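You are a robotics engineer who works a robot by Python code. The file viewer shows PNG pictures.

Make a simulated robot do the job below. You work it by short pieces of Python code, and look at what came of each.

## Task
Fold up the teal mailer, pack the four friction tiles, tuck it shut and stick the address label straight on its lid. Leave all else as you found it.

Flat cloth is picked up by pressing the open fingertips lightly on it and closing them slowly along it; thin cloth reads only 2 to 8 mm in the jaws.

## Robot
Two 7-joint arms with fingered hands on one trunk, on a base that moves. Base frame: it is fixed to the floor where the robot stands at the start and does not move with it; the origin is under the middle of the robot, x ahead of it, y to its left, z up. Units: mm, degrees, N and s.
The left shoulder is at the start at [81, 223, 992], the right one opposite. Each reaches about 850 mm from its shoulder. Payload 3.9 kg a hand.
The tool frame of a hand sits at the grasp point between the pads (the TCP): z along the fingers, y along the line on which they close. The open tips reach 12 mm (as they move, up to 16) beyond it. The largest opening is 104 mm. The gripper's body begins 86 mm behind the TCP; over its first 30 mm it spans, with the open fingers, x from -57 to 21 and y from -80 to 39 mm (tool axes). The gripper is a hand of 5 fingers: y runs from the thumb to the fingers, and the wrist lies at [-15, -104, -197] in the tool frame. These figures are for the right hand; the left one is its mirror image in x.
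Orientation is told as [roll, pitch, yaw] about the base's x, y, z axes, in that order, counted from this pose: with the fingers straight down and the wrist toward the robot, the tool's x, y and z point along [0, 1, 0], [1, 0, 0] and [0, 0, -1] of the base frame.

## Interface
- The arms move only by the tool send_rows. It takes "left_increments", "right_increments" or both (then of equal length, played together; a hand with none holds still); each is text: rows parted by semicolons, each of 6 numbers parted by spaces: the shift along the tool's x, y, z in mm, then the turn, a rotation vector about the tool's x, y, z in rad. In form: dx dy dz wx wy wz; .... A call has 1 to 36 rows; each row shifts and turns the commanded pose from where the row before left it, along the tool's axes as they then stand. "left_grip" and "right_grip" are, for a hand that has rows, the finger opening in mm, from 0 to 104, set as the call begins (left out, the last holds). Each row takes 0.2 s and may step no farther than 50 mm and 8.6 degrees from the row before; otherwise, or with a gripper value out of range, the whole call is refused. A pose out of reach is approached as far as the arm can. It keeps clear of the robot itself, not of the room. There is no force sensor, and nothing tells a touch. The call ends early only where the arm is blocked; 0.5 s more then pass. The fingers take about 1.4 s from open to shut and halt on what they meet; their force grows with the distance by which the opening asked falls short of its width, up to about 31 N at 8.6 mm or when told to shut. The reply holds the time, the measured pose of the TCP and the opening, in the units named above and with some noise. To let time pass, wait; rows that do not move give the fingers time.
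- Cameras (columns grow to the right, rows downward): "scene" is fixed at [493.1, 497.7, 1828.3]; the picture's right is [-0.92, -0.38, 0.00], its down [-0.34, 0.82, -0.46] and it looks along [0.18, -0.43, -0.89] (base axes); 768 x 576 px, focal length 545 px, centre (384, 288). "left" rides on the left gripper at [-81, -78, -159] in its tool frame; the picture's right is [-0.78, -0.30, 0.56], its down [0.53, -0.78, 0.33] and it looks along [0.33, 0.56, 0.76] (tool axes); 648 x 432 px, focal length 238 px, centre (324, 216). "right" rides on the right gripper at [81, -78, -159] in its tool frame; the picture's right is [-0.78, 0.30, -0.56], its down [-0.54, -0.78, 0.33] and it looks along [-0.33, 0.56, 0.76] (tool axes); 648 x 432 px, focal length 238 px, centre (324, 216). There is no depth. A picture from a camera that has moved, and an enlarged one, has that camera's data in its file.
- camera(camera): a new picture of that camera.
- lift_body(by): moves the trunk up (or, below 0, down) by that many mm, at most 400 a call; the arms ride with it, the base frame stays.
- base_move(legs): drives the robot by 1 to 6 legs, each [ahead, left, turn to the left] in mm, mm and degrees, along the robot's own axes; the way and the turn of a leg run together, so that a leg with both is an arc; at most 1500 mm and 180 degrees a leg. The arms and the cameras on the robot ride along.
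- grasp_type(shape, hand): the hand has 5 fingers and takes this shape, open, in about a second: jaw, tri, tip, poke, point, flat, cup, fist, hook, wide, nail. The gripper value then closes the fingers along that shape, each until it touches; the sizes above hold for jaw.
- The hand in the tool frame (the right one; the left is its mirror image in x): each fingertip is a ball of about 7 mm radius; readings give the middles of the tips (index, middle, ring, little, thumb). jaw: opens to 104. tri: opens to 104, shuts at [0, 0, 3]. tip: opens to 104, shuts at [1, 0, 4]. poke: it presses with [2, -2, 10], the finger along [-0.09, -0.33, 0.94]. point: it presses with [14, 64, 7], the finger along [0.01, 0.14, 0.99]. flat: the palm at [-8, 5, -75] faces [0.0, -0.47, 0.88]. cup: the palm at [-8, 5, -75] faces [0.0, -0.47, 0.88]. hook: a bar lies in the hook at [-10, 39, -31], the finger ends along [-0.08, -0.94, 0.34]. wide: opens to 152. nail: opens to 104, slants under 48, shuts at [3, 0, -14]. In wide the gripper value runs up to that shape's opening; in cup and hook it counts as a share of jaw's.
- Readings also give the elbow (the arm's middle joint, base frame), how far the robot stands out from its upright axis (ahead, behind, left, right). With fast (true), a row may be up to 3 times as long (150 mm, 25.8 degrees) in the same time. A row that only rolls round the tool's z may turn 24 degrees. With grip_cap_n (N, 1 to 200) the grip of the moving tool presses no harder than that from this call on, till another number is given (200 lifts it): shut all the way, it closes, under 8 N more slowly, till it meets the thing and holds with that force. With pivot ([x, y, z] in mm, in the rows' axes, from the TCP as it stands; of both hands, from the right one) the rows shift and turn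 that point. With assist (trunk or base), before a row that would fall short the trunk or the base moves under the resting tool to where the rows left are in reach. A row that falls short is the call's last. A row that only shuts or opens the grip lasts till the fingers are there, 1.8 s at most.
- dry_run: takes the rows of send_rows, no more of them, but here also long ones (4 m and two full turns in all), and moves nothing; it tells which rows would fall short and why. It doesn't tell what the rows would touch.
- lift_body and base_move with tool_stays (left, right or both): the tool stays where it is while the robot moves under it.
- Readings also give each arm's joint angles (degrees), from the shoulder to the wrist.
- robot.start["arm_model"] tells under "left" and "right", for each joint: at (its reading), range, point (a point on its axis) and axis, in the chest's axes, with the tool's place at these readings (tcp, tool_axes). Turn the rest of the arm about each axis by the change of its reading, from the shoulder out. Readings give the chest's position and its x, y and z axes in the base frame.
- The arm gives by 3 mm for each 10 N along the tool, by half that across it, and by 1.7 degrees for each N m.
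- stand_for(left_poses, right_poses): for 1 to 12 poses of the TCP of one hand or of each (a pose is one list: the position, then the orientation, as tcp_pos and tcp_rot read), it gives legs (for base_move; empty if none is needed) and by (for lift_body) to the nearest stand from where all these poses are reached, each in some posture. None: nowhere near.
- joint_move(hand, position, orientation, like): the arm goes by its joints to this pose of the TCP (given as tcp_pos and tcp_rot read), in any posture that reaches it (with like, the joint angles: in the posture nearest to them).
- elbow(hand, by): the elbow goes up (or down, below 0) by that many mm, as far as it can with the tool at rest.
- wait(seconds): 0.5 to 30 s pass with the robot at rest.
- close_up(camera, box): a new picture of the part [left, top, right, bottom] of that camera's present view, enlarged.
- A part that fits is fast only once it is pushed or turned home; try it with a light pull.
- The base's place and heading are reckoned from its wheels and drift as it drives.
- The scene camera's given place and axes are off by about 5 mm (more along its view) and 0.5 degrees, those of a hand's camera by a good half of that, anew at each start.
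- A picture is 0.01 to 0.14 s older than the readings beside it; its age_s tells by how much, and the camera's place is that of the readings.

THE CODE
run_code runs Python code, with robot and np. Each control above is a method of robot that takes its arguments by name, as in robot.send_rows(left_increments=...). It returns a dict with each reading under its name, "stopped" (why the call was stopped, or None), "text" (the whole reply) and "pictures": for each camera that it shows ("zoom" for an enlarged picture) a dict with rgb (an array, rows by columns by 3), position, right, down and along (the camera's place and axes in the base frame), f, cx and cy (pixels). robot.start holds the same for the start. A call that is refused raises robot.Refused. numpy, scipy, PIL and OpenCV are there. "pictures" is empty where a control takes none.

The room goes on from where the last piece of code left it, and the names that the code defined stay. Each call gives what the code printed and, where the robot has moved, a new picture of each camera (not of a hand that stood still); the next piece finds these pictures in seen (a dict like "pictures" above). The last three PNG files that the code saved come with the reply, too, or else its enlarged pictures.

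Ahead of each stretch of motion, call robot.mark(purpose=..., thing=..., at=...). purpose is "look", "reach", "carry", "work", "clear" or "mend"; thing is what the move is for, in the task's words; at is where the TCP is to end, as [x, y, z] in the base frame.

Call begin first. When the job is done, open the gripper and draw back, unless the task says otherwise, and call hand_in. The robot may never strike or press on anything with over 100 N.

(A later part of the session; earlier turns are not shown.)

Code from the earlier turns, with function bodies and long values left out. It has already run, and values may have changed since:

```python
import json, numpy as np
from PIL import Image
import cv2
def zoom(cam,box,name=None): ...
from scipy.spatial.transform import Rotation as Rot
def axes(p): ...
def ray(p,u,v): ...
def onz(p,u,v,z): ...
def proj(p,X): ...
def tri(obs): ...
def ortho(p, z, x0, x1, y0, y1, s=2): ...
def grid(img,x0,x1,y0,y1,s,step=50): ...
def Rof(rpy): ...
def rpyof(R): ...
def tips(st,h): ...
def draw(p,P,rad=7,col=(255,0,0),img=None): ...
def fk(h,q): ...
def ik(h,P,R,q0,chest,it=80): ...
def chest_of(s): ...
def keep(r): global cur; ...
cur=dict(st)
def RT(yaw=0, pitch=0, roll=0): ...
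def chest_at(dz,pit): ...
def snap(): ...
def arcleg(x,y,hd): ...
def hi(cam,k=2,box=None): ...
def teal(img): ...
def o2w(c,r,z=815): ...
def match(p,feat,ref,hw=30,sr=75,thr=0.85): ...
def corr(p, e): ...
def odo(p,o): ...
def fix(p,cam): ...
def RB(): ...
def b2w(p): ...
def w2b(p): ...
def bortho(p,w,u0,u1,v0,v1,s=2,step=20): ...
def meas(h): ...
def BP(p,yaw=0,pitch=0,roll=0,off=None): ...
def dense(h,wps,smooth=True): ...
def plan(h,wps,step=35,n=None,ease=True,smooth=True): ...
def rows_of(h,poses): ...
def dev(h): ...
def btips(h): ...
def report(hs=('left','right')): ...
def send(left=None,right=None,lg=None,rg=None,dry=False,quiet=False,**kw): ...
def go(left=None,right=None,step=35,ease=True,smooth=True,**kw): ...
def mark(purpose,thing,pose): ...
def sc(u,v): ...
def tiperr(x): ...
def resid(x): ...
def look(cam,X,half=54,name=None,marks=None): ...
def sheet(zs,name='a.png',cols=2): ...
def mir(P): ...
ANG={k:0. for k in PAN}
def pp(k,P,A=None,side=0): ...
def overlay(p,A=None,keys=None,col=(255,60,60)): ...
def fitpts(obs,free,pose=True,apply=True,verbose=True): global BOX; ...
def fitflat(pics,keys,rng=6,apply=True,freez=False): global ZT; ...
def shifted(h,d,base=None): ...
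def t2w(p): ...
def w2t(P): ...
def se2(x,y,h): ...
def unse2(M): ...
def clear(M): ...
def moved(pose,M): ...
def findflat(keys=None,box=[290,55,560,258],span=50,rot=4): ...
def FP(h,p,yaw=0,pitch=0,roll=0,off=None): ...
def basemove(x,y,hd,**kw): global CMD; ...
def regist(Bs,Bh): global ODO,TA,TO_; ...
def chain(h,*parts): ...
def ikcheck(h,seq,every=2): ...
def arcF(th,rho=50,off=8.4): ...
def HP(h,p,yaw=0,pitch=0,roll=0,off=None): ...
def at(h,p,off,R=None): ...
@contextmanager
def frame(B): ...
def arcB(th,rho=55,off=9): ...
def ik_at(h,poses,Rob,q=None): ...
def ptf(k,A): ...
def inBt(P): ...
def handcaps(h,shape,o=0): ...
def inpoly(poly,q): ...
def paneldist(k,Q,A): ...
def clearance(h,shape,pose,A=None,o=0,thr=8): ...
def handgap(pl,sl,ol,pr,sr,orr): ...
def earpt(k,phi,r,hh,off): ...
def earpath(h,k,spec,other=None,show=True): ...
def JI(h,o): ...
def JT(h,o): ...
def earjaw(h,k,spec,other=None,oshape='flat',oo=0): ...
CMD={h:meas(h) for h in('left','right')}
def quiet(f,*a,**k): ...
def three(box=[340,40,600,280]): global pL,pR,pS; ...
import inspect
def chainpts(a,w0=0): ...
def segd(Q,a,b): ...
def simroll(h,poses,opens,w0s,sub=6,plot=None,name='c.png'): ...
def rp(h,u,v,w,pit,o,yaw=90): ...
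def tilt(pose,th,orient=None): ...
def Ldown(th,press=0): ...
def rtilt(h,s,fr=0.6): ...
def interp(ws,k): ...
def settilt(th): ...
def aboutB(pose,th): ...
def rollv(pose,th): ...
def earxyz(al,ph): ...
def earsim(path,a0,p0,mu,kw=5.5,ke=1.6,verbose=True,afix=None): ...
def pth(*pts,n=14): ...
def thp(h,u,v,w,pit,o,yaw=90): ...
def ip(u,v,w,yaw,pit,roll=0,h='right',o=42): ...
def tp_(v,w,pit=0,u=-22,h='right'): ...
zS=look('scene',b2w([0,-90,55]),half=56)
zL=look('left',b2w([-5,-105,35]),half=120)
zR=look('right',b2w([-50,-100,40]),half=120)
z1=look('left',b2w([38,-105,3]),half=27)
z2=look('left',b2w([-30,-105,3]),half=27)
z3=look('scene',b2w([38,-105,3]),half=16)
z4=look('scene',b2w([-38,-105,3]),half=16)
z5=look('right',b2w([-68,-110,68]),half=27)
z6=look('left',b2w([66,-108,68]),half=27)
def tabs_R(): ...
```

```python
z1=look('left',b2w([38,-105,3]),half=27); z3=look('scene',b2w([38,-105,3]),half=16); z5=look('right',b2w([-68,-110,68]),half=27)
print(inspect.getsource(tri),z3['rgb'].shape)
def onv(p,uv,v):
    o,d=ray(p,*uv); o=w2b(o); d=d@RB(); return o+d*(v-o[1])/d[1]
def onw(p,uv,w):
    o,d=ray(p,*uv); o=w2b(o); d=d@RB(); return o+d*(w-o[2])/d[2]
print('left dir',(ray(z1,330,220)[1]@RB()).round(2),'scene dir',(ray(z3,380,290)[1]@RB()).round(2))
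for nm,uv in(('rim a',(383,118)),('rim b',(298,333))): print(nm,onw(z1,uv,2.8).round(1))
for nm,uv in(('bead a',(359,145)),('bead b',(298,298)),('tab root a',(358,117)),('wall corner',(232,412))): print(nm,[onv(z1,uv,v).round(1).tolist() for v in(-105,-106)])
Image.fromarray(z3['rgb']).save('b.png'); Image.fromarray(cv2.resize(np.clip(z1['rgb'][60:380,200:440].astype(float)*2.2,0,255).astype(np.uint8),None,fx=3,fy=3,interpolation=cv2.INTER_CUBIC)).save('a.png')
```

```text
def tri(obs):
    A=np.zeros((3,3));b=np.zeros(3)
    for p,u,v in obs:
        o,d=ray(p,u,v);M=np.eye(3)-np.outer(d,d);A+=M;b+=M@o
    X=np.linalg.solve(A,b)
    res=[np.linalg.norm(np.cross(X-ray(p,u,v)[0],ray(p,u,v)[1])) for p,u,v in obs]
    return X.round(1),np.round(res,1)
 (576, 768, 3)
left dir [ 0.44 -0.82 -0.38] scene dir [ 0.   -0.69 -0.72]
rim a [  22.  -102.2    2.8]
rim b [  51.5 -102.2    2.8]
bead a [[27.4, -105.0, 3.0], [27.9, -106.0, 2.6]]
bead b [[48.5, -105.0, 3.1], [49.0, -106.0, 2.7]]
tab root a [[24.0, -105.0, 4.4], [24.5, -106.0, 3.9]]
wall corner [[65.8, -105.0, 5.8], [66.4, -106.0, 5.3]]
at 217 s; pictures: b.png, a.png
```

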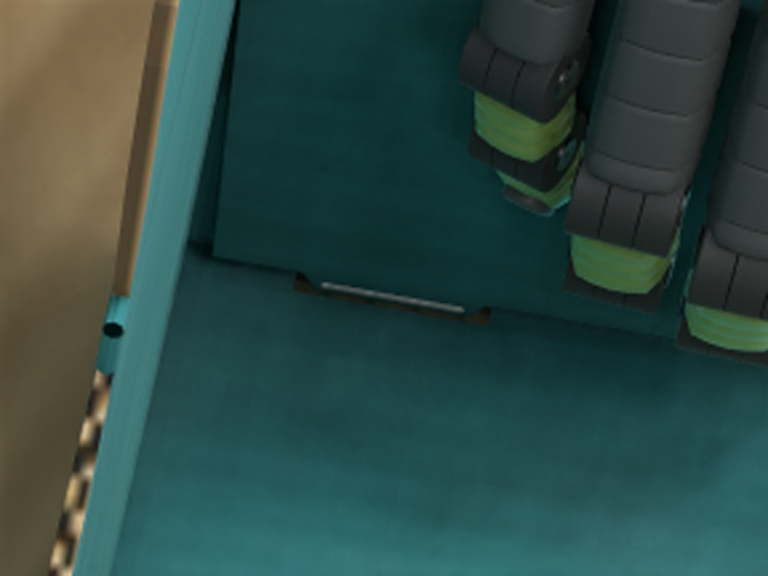

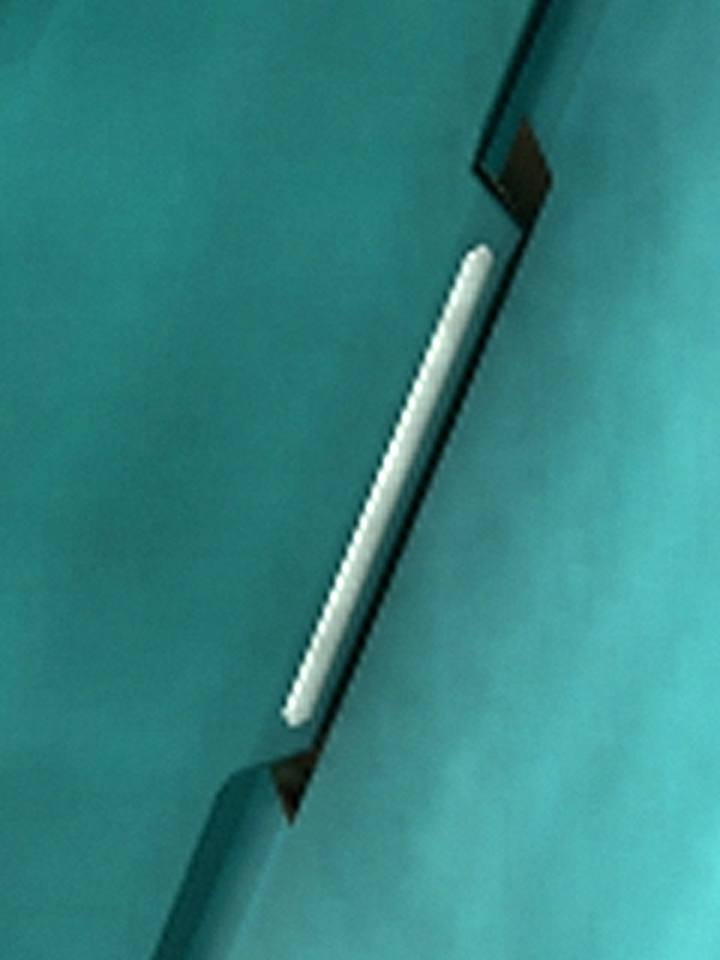

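```python
ANG.update(oR=90,sR=70,iR=110,F=84,eFR=90,eBR=90,B=89)
Lt=HP('left',[-56,-108,92],4,32,0,off=JI('left',22))
p0=CMD['left']; l1=(p0[0]-p0[1][:,2]*52,p0[1]); l2=HP('left',[-35,40,112],50,14,0)
l2=rollv(l2,-8)
Lq=[p0]*2+plan('left',[l1,l2,shifted('left',[-6,14,14],Lt),Lt],n=18)
Rm=meas('right')
for p in Lq[2:]+[shifted('left',[0,0,-16],Lt)]: print(w2b(p[0]).round(),clearance('left','jaw',p,o=22,thr=10),handgap(p,'jaw',22,Rm,'jaw',10))
ikcheck('left',Lq,3); send(Lq,None,dry=True);
```

```text
[  6. 103.  57.] ['eBL:idx 8'] (138, 'mid', 'palm')
[ -4. 103.  76.] [] (138, 'mid', 'palm')
[ -9. 101.  84.] [] (138, 'idx', 'palm')
[-13.  97.  91.] [] (135, 'idx', 'palm')
[-16.  91.  97.] [] (131, 'idx', 'palm')
[-20.  82. 103.] [] (125, 'idx', 'palm')
[-24.  71. 107.] [] (118, 'idx', 'palm')
[-28.  59. 110.] [] (108, 'idx', 'palm')
[-33.  46. 112.] [] (97, 'idx', 'palm')
[-38.  32. 112.] [] (86, 'idx', 'palm')
[-45.  16. 112.] [] (73, 'idx', 'palm')
[-52.  -1. 111.] [] (57, 'idx', 'palm')
[-59. -19. 109.] [] (42, 'idx', 'palm')
[-66. -37. 108.] [] (29, 'idx', 'palm')
[-71. -54. 106.] [] (19, 'idx', 'palm')
[-75. -70. 103.] [] (13, 'idx', 'palm')
[-79. -85. 100.] [] (12, 'idx', 'palm')
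[ -73. -101.   86.] ['F:thb 1', 'eFR:thb 7'] (2, 'mid', 'palm')
[ -73. -101.   70.] ['F:thb 1', 'eFR:idx 2', 'oR:idx 1', 'sR:idx -4', 'iR:idx -2'] (4, 'mid', 'palm')
0 [87, 52, -96, 112, 66, -38, -19] 0 0 [375, 110, 1086]
3 [85, 54, -85, 118, 68, -48, -18] 0 0 [366, 119, 1082]
6 [79, 54, -77, 123, 57, -51, 5] 0 0 [363, 119, 1065]
9 [74, 48, -72, 127, 42, -60, 34] 0 0 [378, 95, 1040]
12 [70, 35, -73, 129, 20, -80, 61] 0 0 [408, 32, 1005]
15 [66, 14, -77, 122, 0, -105, 73] 0 0 [425, -80, 967]
18 [40, -10, -62, 107, -40, -105, 54] 0 0 [318, -206, 861]
19 [34, -15, -58, 102, -47, -98, 53] 0 0 [286, -227, 849]
every row is in reach
left fingertips at the last pose, as now bent (base frame): [[544.0, -472.0, 907.0], [541.0, -456.0, 905.0], [536.0, -440.0, 907.0], [564.0, -421.0, 939.0], [533.0, -468.0, 900.0]]
at 217 s; pictures: scene
```

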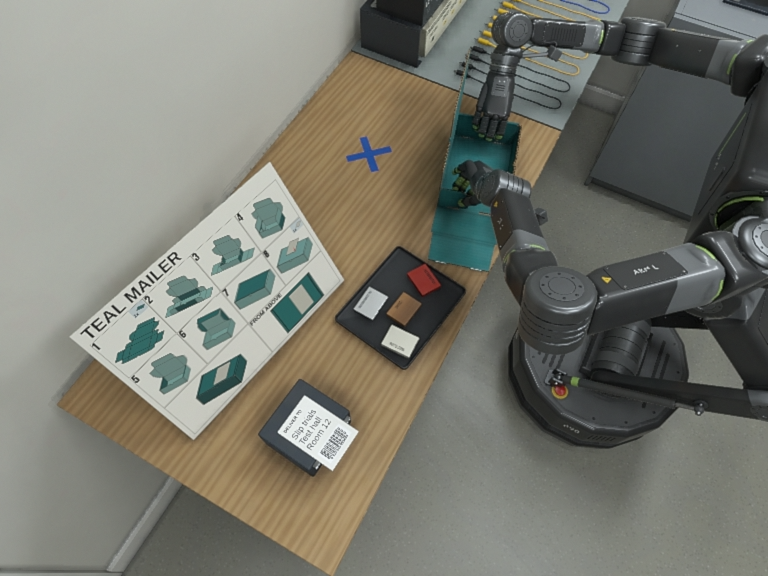

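```python
def lp_(u,v,w,yaw,pit,lean,o):
    p=HP('left',[u,v,w],yaw,pit,0,off=JI('left',o)); c=b2w([u,v,w]); Q=Rot.from_rotvec(np.radians(-lean)*(RB()@np.array([1.,0,0]))).as_matrix(); return c+Q@(p[0]-c),Q@p[1]
q0=np.array([70,35,-73,129,20,-80,61.])
for yaw in(0,15,30):
  for pit in(32,45):
    for lean in(0,20,35):
        p=lp_(-57,-108,78,yaw,pit,lean,30); q,e,a,el=ik('left',p[0],p[1],q0,chest_of(cur),80)
        print(yaw,pit,lean,handgap(p,'jaw',30,Rm,'jaw',10),[c for c in clearance('left','jaw',p,o=30,thr=6) if 'idx' not in c],q.round().astype(int).tolist(),round(e),el.round().astype(int).tolist())
```

```text
0 32 0 (7, 'mid', 'palm') [] [31, -17, -58, 98, -52, -98, 55] 0 [270, -238, 845]
0 32 20 (8, 'mid', 'palm') ['F:lit 5'] [29, -11, -59, 105, -48, -91, 74] 0 [265, -205, 830]
0 32 35 (9, 'idx', 'palm') ['F:lit 1'] [26, -7, -59, 108, -48, -85, 89] 0 [256, -181, 820]
0 45 0 (8, 'mid', 'idx2') ['F:thb 4'] [27, -14, -63, 95, -66, -90, 62] 0 [252, -222, 830]
0 45 20 (9, 'mid', 'idx2') ['F:lit 2'] [25, -11, -62, 98, -65, -86, 82] 0 [244, -206, 822]
0 45 35 (10, 'mid', 'idx2') ['F:lit -5'] [23, -10, -62, 99, -66, -83, 98] 0 [236, -196, 816]
15 32 0 (2, 'mid', 'palm') [] [38, -4, -63, 109, -34, -94, 55] 0 [314, -172, 848]
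15 32 20 (4, 'mid', 'palm') [] [32, 2, -62, 113, -38, -81, 74] 0 [291, -137, 829]
15 32 35 (3, 'ring', 'idx2') [] [27, 4, -62, 112, -44, -71, 91] 0 [268, -118, 817]
15 45 0 (4, 'mid', 'idx2') ['F:thb 1'] [30, -3, -65, 107, -51, -81, 59] 0 [276, -159, 824]
15 45 20 (5, 'ring', 'idx2') ['F:thb 2', 'eFR:thb 4'] [26, 1, -65, 107, -58, -74, 83] 0 [261, -140, 815]
15 45 35 (4, 'ring', 'idx2') ['F:lit2 2', 'eFR:thb 3'] [23, 1, -64, 104, -66, -69, 102] 0 [245, -135, 808]
30 32 0 (-3, 'ring', 'idx2') ['F:thb 1'] [50, 10, -71, 116, -14, -85, 62] 0 [373, -96, 892]
30 32 20 (-4, 'ring', 'idx2') ['F:thb 2'] [37, 14, -66, 117, -28, -67, 77] 0 [320, -68, 849]
30 32 35 (-5, 'ring', 'idx2') ['F:thb 2'] [28, 14, -62, 113, -43, -53, 93] 0 [276, -63, 824]
30 45 0 (-3, 'ring', 'idx2') ['F:thb -3'] [38, 11, -69, 115, -35, -73, 63] 0 [324, -87, 849]
30 45 20 (-4, 'ring', 'idx2') ['F:thb -3'] [30, 12, -67, 111, -52, -59, 88] 0 [284, -75, 827]
30 45 35 (-4, 'ring', 'idx2') ['F:palm -8', 'eFR:thb -1', 'oR:thb 2', 'table:wrist 1'] [24, 10, -63, 105, -70, -52, 110] 0 [252, -82, 812]
at 217 s; pictures: none, as the robot has not moved
```

```python
def onu(p,uv,u):
    o,d=ray(p,*uv); o=w2b(o); d=d@RB(); return o+d*(u-o[0])/d[0]
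z5=look('right',b2w([-68,-110,68]),half=27); z6=look('left',b2w([66,-108,68]),half=27)
ims=[z5['rgb']]
for s in(90,70):
    A=dict(ANG); A.update(sR=s,iR=180-s); ims.append(overlay(z5,A,keys=['oR','sR','iR','eFR','F']))
ims.append(z6['rgb'])
for s in(90,70):
    A=dict(ANG); A.update(sR=s,iR=180-s); ims.append(overlay(z6,A,keys=['oR','sR','iR','B','lid','dR']))
sheet([ims[i] for i in(0,3,1,4,2,5)],cols=2)
for u in(-67,-68.5,-70): print(onu(z5,(304,224),u).round(1),onu(z5,(366,118),u).round(1))
```

```text
[ -67.  -105.7   60.6] [-67.  -99.1  62.8]
[ -68.5 -108.9   65.2] [ -68.5 -102.5   67.4]
[ -70.  -112.1   69.8] [ -70.  -105.9   71.9]
at 217 s; pictures: a.png
```

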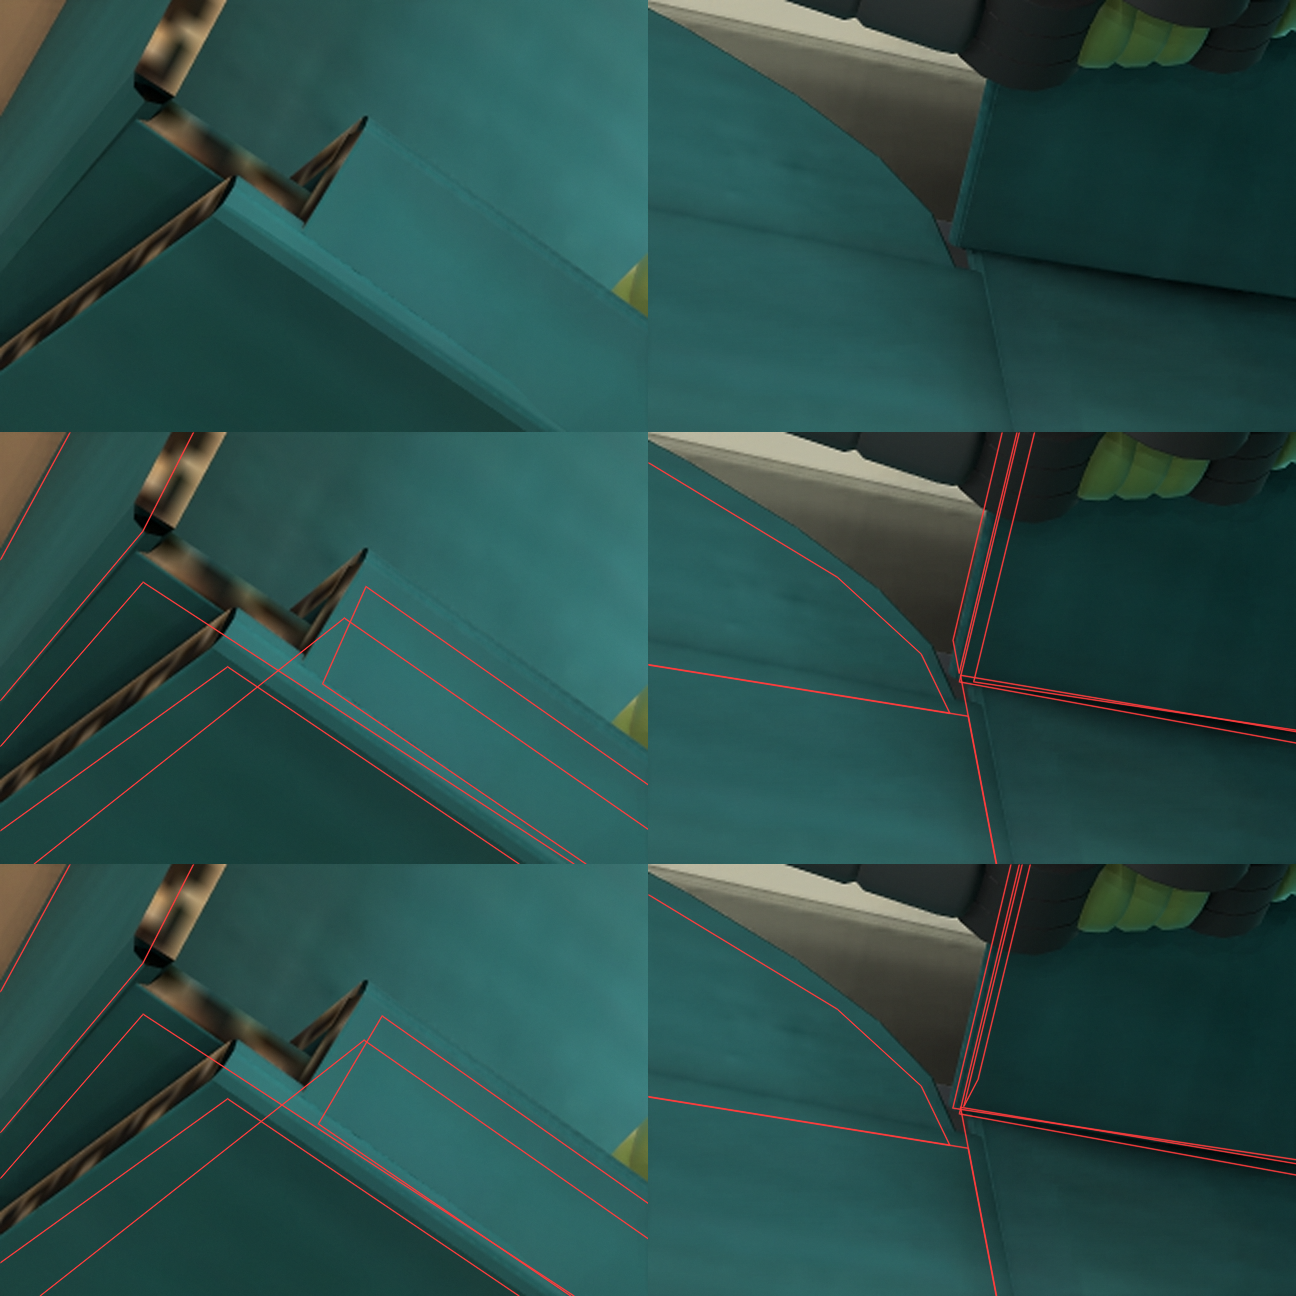

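```python
Lt=lp_(-62,-107,90,12,35,10,30)
l2=rollv(HP('left',[-45,35,112],50,16,0),-10)
Lq=[p0]*2+plan('left',[l1,l2,shifted('left',[-14,26,12],Lt),Lt],n=19)
for p in Lq[-5:]+[lp_(-59,-108,76,12,35,10,30)]: print(w2b(p[0]).round(),clearance('left','jaw',p,o=30,thr=10),handgap(p,'jaw',30,Rm,'jaw',10))
r=robot.dry_run(left_increments=rows_of('left',Lq+[lp_(-59,-108,70,12,35,10,30)])[0]); print(r['text'][:200])
if 'every row is in reach' in r['text']:
    mark('reach','teal mailer, top of the right side wall',Lt)
    send(Lq,None,lg=30); print(cur['left_fingertips']); print(btips('left'))
    three()
```

```text
[-83. -35. 101.] [] (37, 'idx', 'palm')
[-89. -49.  97.] [] (31, 'idx', 'palm')
[-93. -64.  94.] [] (26, 'idx', 'palm')
[-93. -79.  89.] [] (23, 'idx', 'palm')
[-81. -99.  79.] [] (7, 'mid', 'palm')
[ -78. -100.   65.] ['F:thb 9', 'eFR:idx 2', 'oR:idx 1', 'sR:idx -4', 'iR:idx -2'] (7, 'mid', 'palm')
every row is in reach
left fingertips at the last pose, as now bent (base frame): [[539.0, -473.0, 881.0], [539.0, -456.0, 876.0], [535.0, -440.0, 875.0], [563.0, -420.0, 906.0], [529.0, -468.0, 872.0
left tcp [-78.9 -99.2  78.3] dev [ 1.7 -0.6 -0.7] [ 0.   0.1 -0.1] open 27.5 idx [ -59.9 -107.1   89.4] thb [-96.1 -98.3  62.3] q [71, 4, -94, 111, -9, -108, 102] elb [436, -140, 980]
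[[-5.5, 22.4, 4.0], [10.9, 22.2, 3.8], [28.0, 23.4, -0.8], [42.8, 23.8, -11.6], [0.0, -23.3, 2.7]]
[[ -59.9 -107.1   89.4]
 [ -56.7  -91.3   86.6]
 [ -54.8  -73.7   88.1]
 [ -57.4  -56.6   94.3]
 [ -96.1  -98.3   62.3]]
at 224 s; pictures: scene, left, a.png, b.png
```

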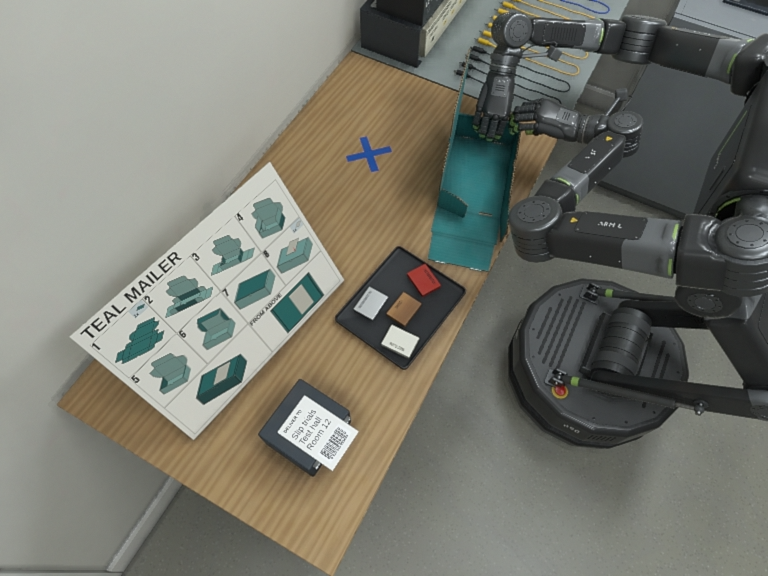

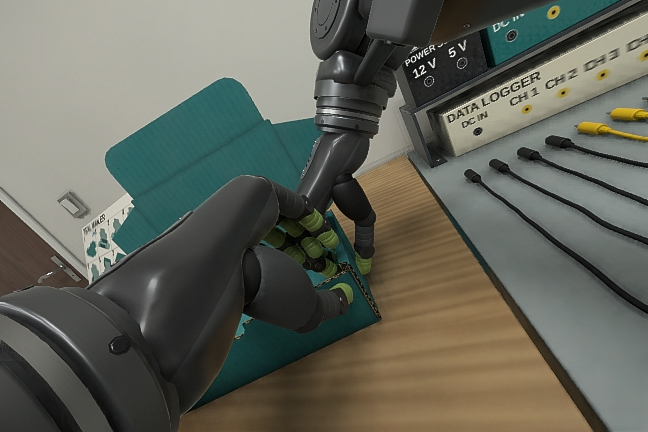

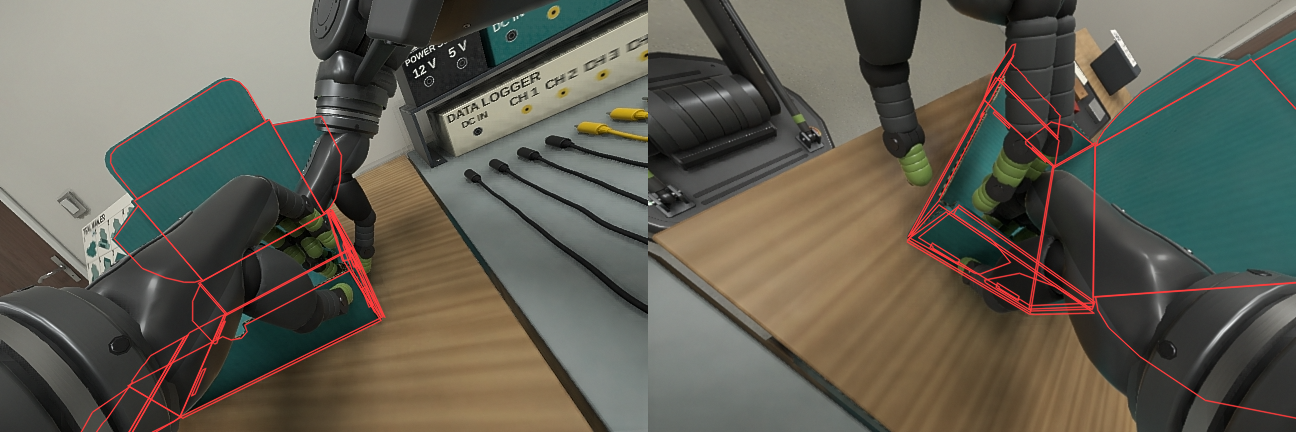

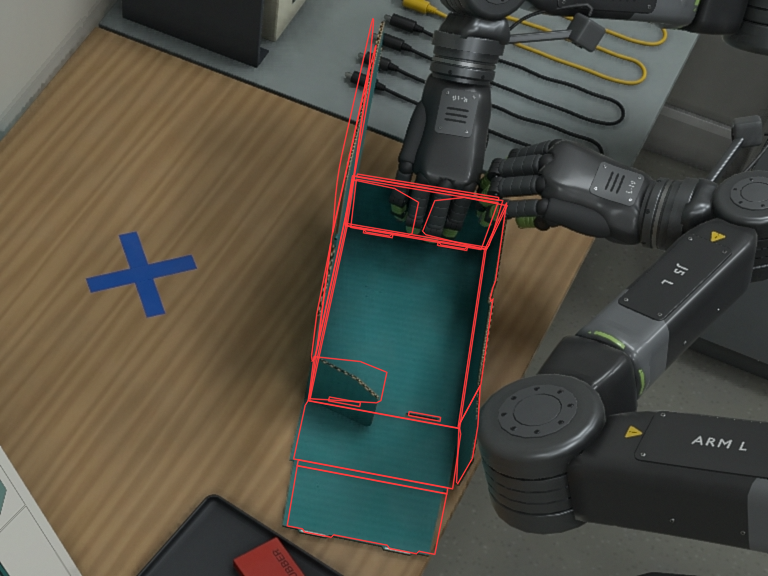

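```python
ANG.update(B=90,lid=0,eBL=72)
z1=look('left',b2w([-62,-108,76]),half=36); z2=look('right',b2w([-60,-108,78]),half=54)
def dots(z,P,keys=None):
    im=overlay(z,keys=keys) if keys else z['rgb'].copy()
    for q in np.atleast_2d(P): cv2.circle(im,tuple(np.round(proj(z,q)).astype(int)),4,(255,255,0),-1)
    return im
T=tips(cur,'left')[:2]
sheet([z1,z2,dots(z1,T,['oR','sR','iR','F']),dots(z2,T,['oR','sR','iR','F'])],cols=2)
```

```text
at 224 s; pictures: a.png
```

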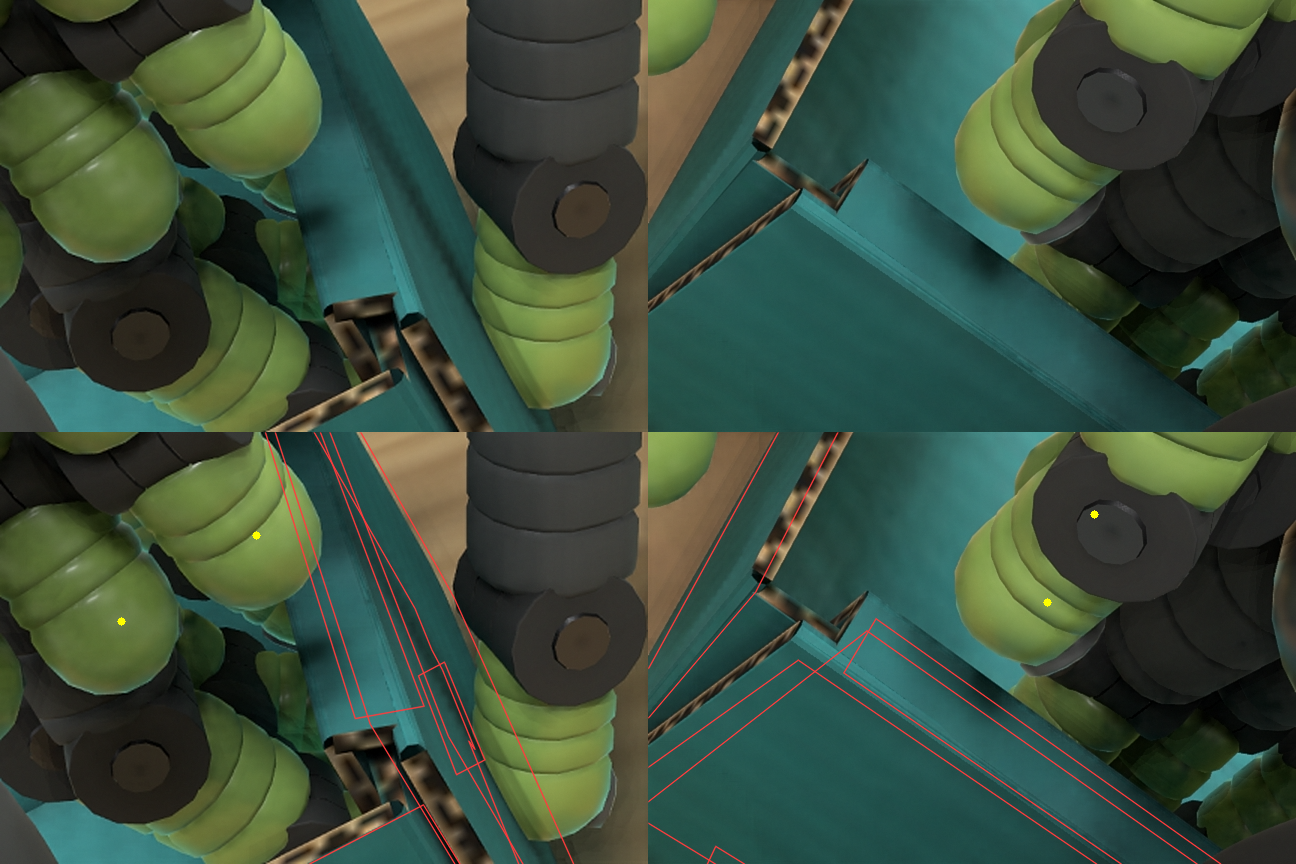

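```python
Lpz=lp_(-60,-106.5,67,12,35,10,30)
mark('work','teal mailer, top of the right side wall',Lpz)
send(interp([CMD['left'],lp_(-60.5,-106.5,79,12,35,10,30),Lpz],[2,3])+[Lpz],[CMD['right']]); print(btips('left')[0],btips('right')[[0,1,4]].tolist())
z1=look('left',b2w([-62,-108,72]),half=36); z2=look('right',b2w([-60,-108,74]),half=54); z3=look('scene',b2w([38,-105,3]),half=16); z4=look('scene',b2w([-38,-105,3]),half=16)
sheet([z1,z2,z3,z4],cols=2)
```

```text
left tcp [-80.4 -97.3  63.1] dev [-1.8  0.9  7.1] [-0.7 -1.  -0.1] open 30.0 idx [ -58.9 -106.3   76.6] thb [-97.3 -96.5  46.8] q [70, 4, -97, 110, -12, -107, 104] elb [430, -140, 974]
right tcp [ -23.8 -112.3   27.6] dev [-1.8 -2.3  7.6] [ 0.  -0.4  0.5] open 10.9 idx [ -27.5 -100.5   25.3] thb [ -24.2 -118.3   26.8] q [71, 25, -59, 71, 97, -86, -67] elb [360, -711, 1002]
[ -58.9 -106.3   76.6] [[-27.5, -100.5, 25.3], [-14.5, -99.8, 24.3], [-24.2, -118.3, 26.8]]
at 226 s; pictures: scene, left, a.png
```

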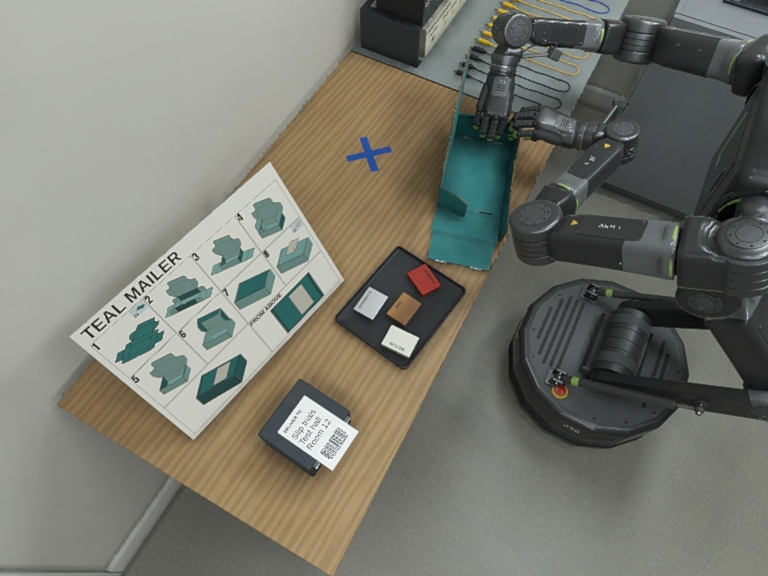

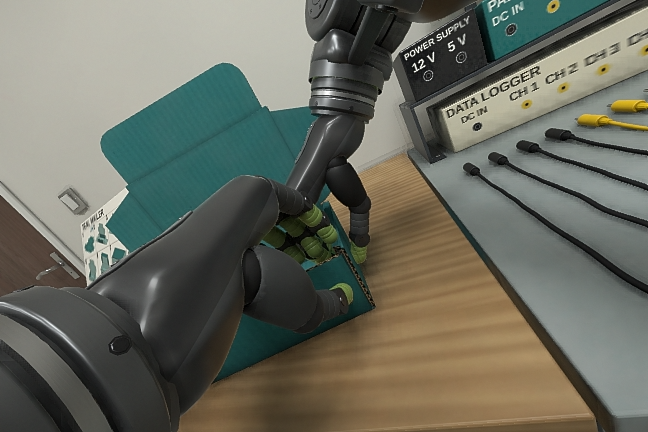

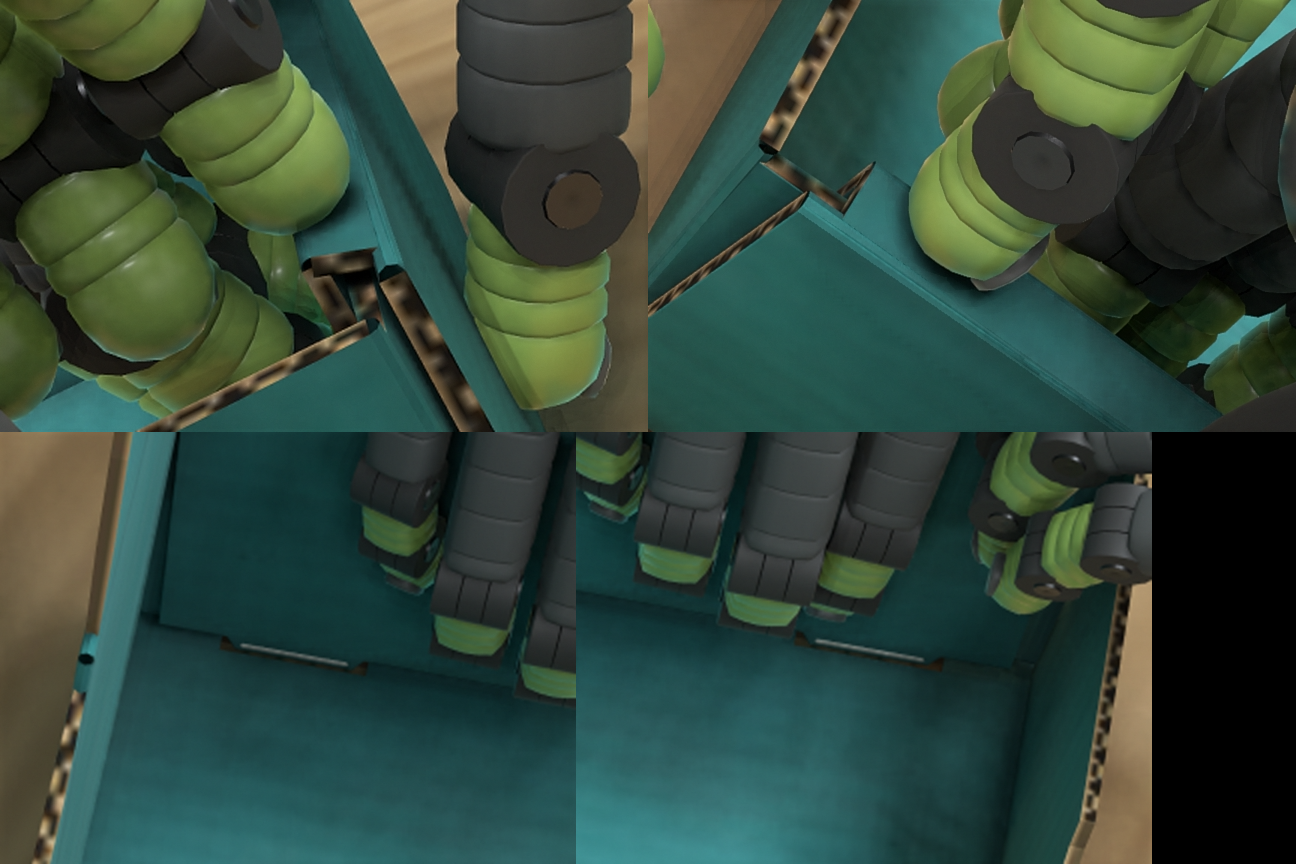

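```python
def spine_pics():
    z1=look('left',b2w([-62,-108,70]),half=36); z2=look('right',b2w([-62,-108,72]),half=54); z3=look('scene',b2w([38,-105,3]),half=16); z4=look('scene',b2w([-38,-105,3]),half=16)
    sheet([z1,z2,z3,z4],cols=2)
send(None,[tp_(-110,23)],rg=0,grip_cap_n=13); print(btips('right')[[0,1,4]].tolist())
spine_pics()
```

```text
right tcp [ -23.5 -111.7   27.6] dev [-1.5 -1.7  4.6] [-0.1 -0.3  0.4] open 11.2 idx [ -28.8 -100.4   24.1] thb [ -24.  -119.3   26.3] q [71, 25, -59, 71, 97, -86, -67] elb [357, -710, 1002]
[[-28.8, -100.4, 24.1], [-14.2, -99.1, 24.2], [-24.0, -119.3, 26.3]]
at 226 s; pictures: scene, a.png
```

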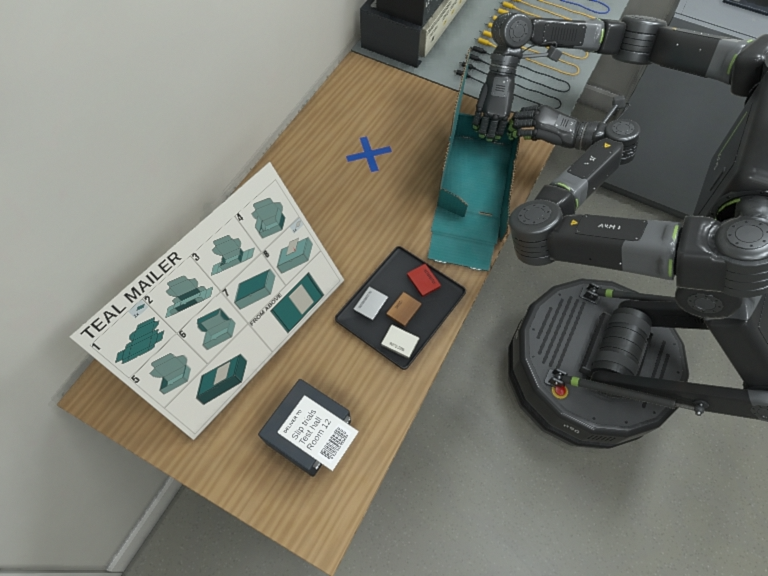

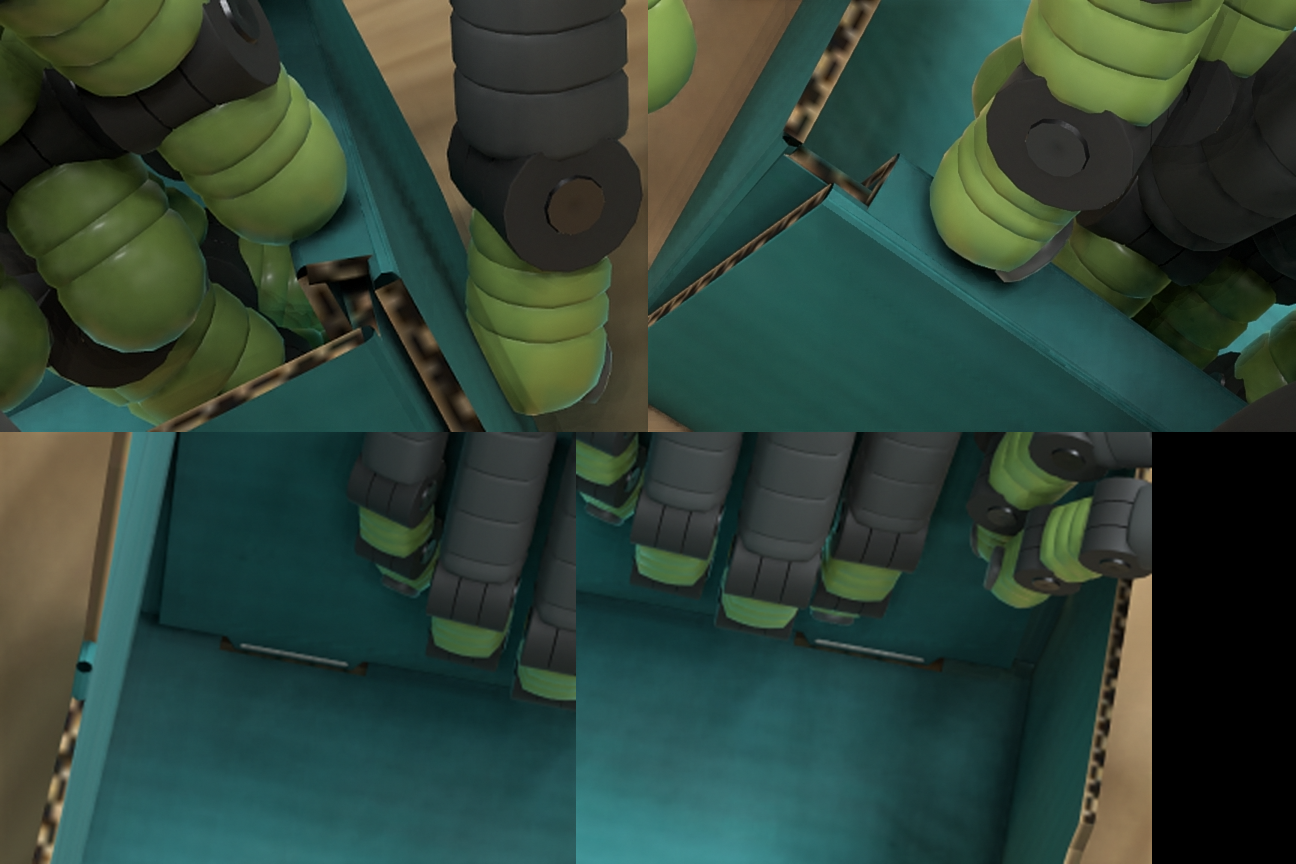

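```python
L2=lp_(-58,-106.5,68,12,39,10,10)
print(w2b(L2[0]+L2[1]@JT('left',10)).round(1),handgap(L2,'jaw',10,meas('right'),'jaw',10))
send(plan('left',[L2],n=3,ease=False)+[L2]*4,None,lg=10); print(btips('left')[[0,1,4]].tolist(),btips('right')[[0,1,4]].tolist())
spine_pics()
```

```text
[-76.4 -99.2  51.5] (6, 'mid', 'palm')
left tcp [-70.8 -98.4  63.7] dev [-2.4  0.7  1.5] [-0.2 -0.1 -0.2] open 21.9 idx [ -52.3 -106.    76.7] thb [-82.2 -97.8  51.3] q [70, 4, -98, 108, -14, -106, 105] elb [433, -138, 977]
[[-52.3, -106.0, 76.7], [-56.7, -90.0, 67.8], [-82.2, -97.8, 51.3]] [[-28.7, -99.9, 24.3], [-12.2, -99.4, 24.0], [-22.6, -118.8, 26.6]]
at 228 s; pictures: scene, right, left, a.png
```

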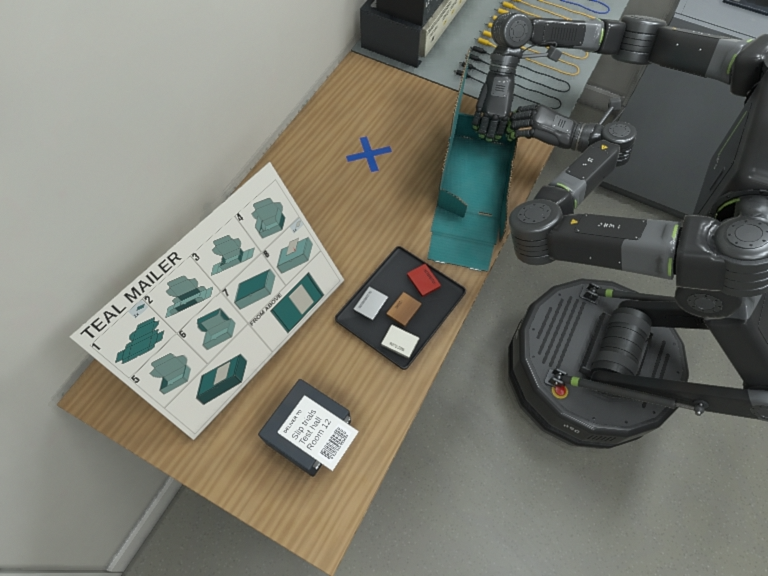

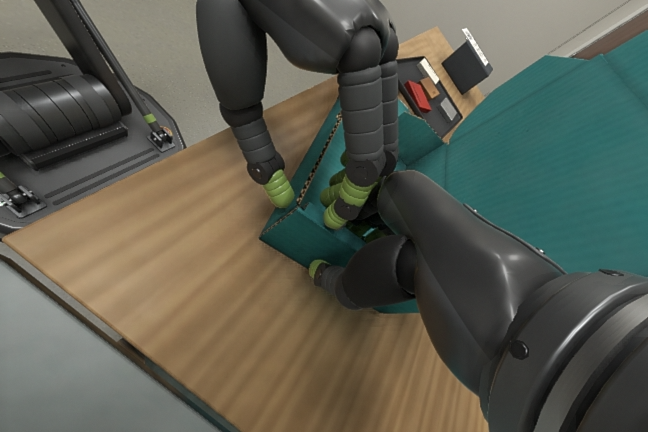

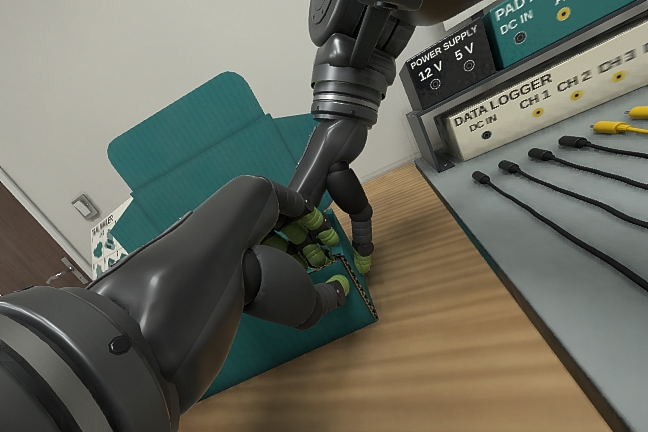

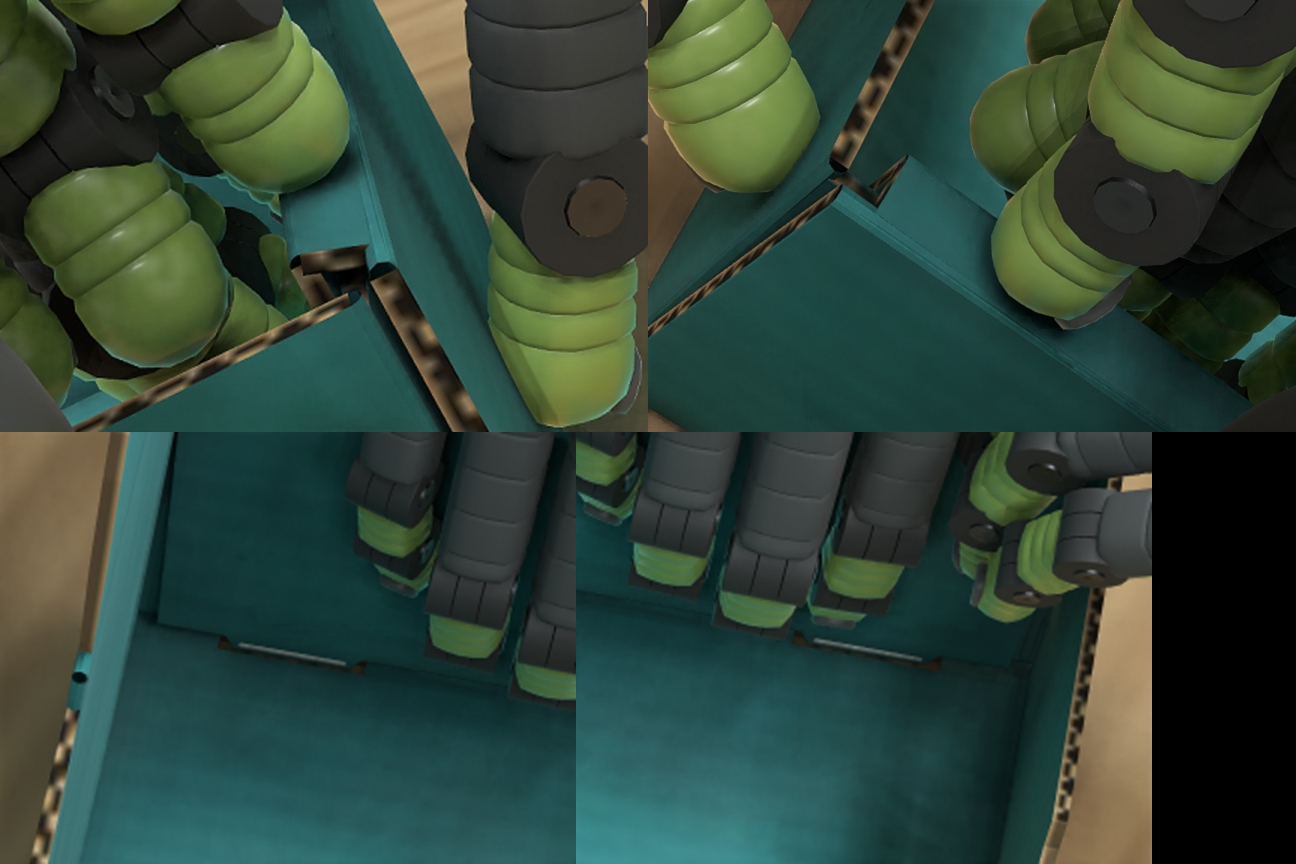

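```python
L3=shifted('left',[0,0,-12],L2)
send(plan('left',[L3],n=4)+[L3],None); print(btips('left')[[0,1,4]].tolist(),btips('right')[[0,1,4]].tolist())
spine_pics()
```

```text
left tcp [-71.3 -99.7  59.8] dev [-3.  -0.6  9.6] [-0.9 -1.1 -0.1] open 22.9 idx [ -50.2 -108.4   75.6] thb [-80.  -99.1  49.7] q [69, 4, -99, 108, -16, -106, 106] elb [432, -138, 970]
[[-50.2, -108.4, 75.6], [-57.3, -91.3, 64.0], [-80.0, -99.1, 49.7]] [[-28.9, -100.3, 23.7], [-12.5, -99.5, 23.9], [-22.9, -118.8, 26.5]]
at 230 s; pictures: scene, left, a.png
```

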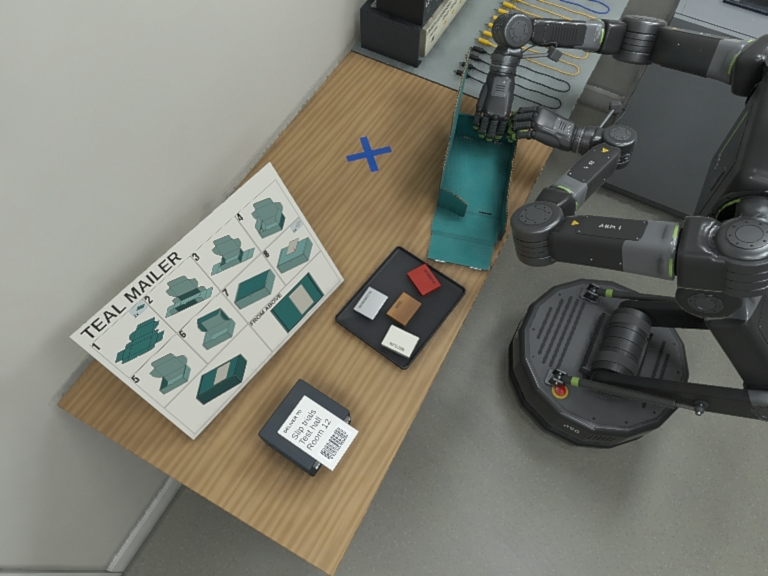

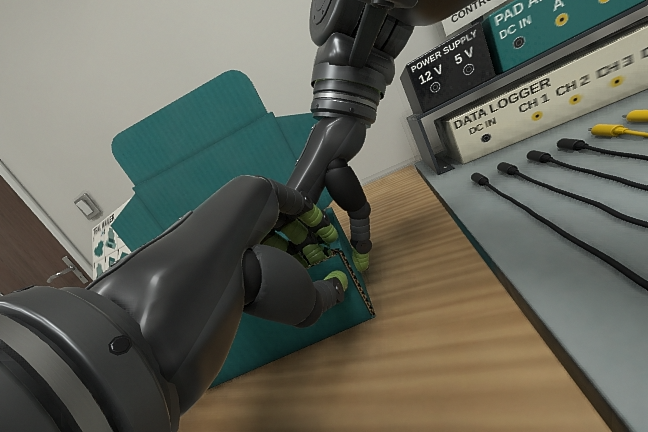

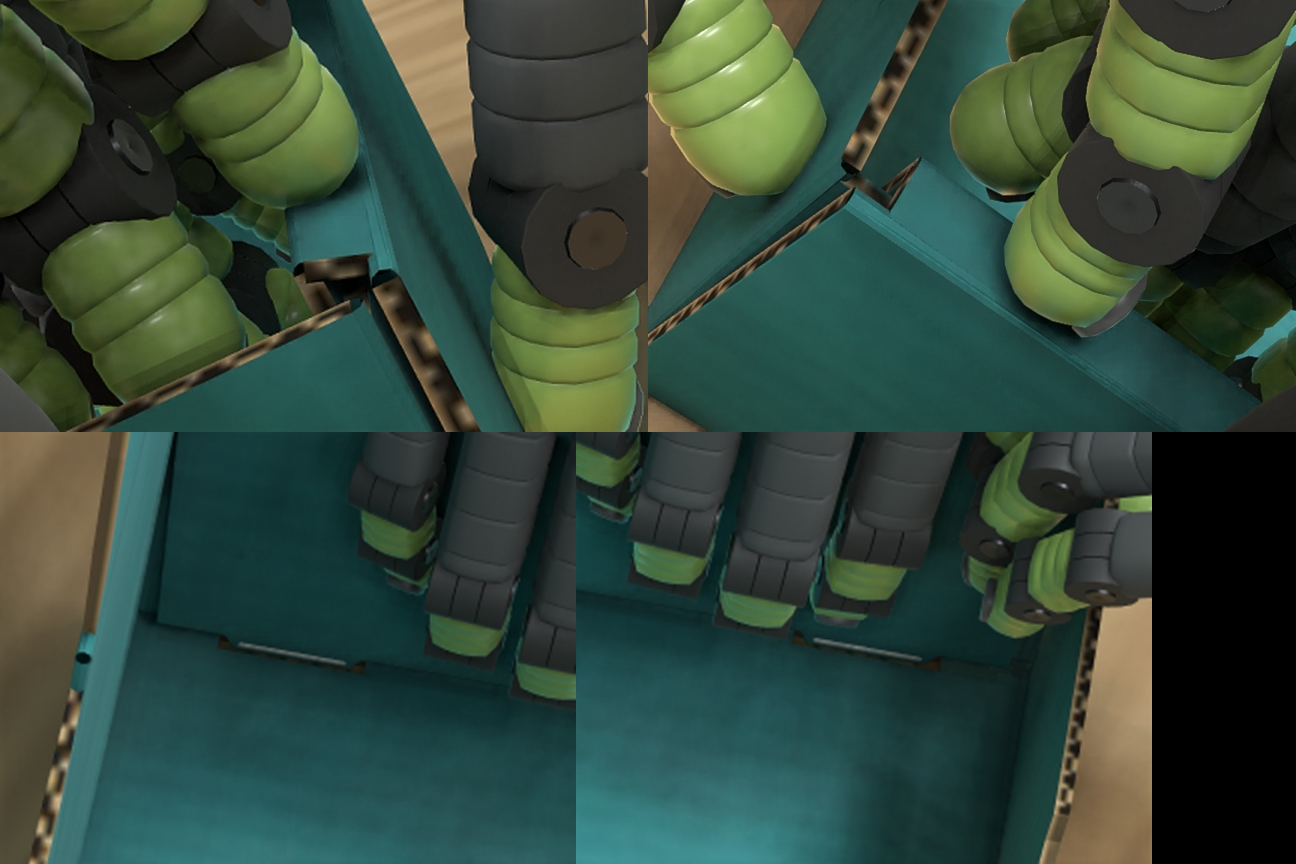

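```python
Rn=tp_(-111,28,-14); Ln=shifted('left',[-2,0,2],L2)
print(handgap(Ln,'jaw',20,Rn,'jaw',10),clearance('right','jaw',Rn,o=8))
send(plan('left',[Ln],n=2),None)
send(None,plan('right',[Rn],n=4)+[Rn]*5,rg=0,grip_cap_n=200); print(btips('left')[[0,1,4]].tolist(),btips('right')[[0,1,2,4]].tolist(),cur['right_fingertips'])
spine_pics()
```

```text
(3, 'ring', 'palm') ['eFR:idx -0', 'eBR:ring 1', 'oR:thb 1', 'sR:thb2 4', 'iR:idx -3']
left tcp [-70.3 -98.4  64.8] dev [0.1 0.7 0.6] [-0.1 -0.  -0.1] open 21.9 idx [ -51.4 -106.5   77.6] thb [-80.  -98.2  53.4] q [70, 4, -98, 108, -14, -107, 105] elb [431, -140, 976]
right tcp [ -21.8 -112.7   28.9] dev [ 0.2 -1.7  0.9] [ 0.3 -0.1 -0.2] open 4.2 idx [ -31.1 -102.7   22.5] thb [ -25.  -121.5   27.7] q [75, 23, -65, 74, 88, -88, -58] elb [369, -697, 1020]
[[-51.1, -107.7, 75.7], [-55.0, -90.5, 68.3], [-77.6, -99.1, 54.5]] [[-31.1, -102.7, 22.5], [-10.2, -104.0, 23.5], [6.3, -102.6, 27.9], [-25.0, -121.5, 27.7]] [[9.4, 11.2, 3.8], [-11.5, 9.8, 3.2], [-28.0, 10.1, -1.4], [-41.8, 10.4, -13.6], [3.2, -8.3, 3.3]]
at 233 s; pictures: scene, right, left, a.png
```

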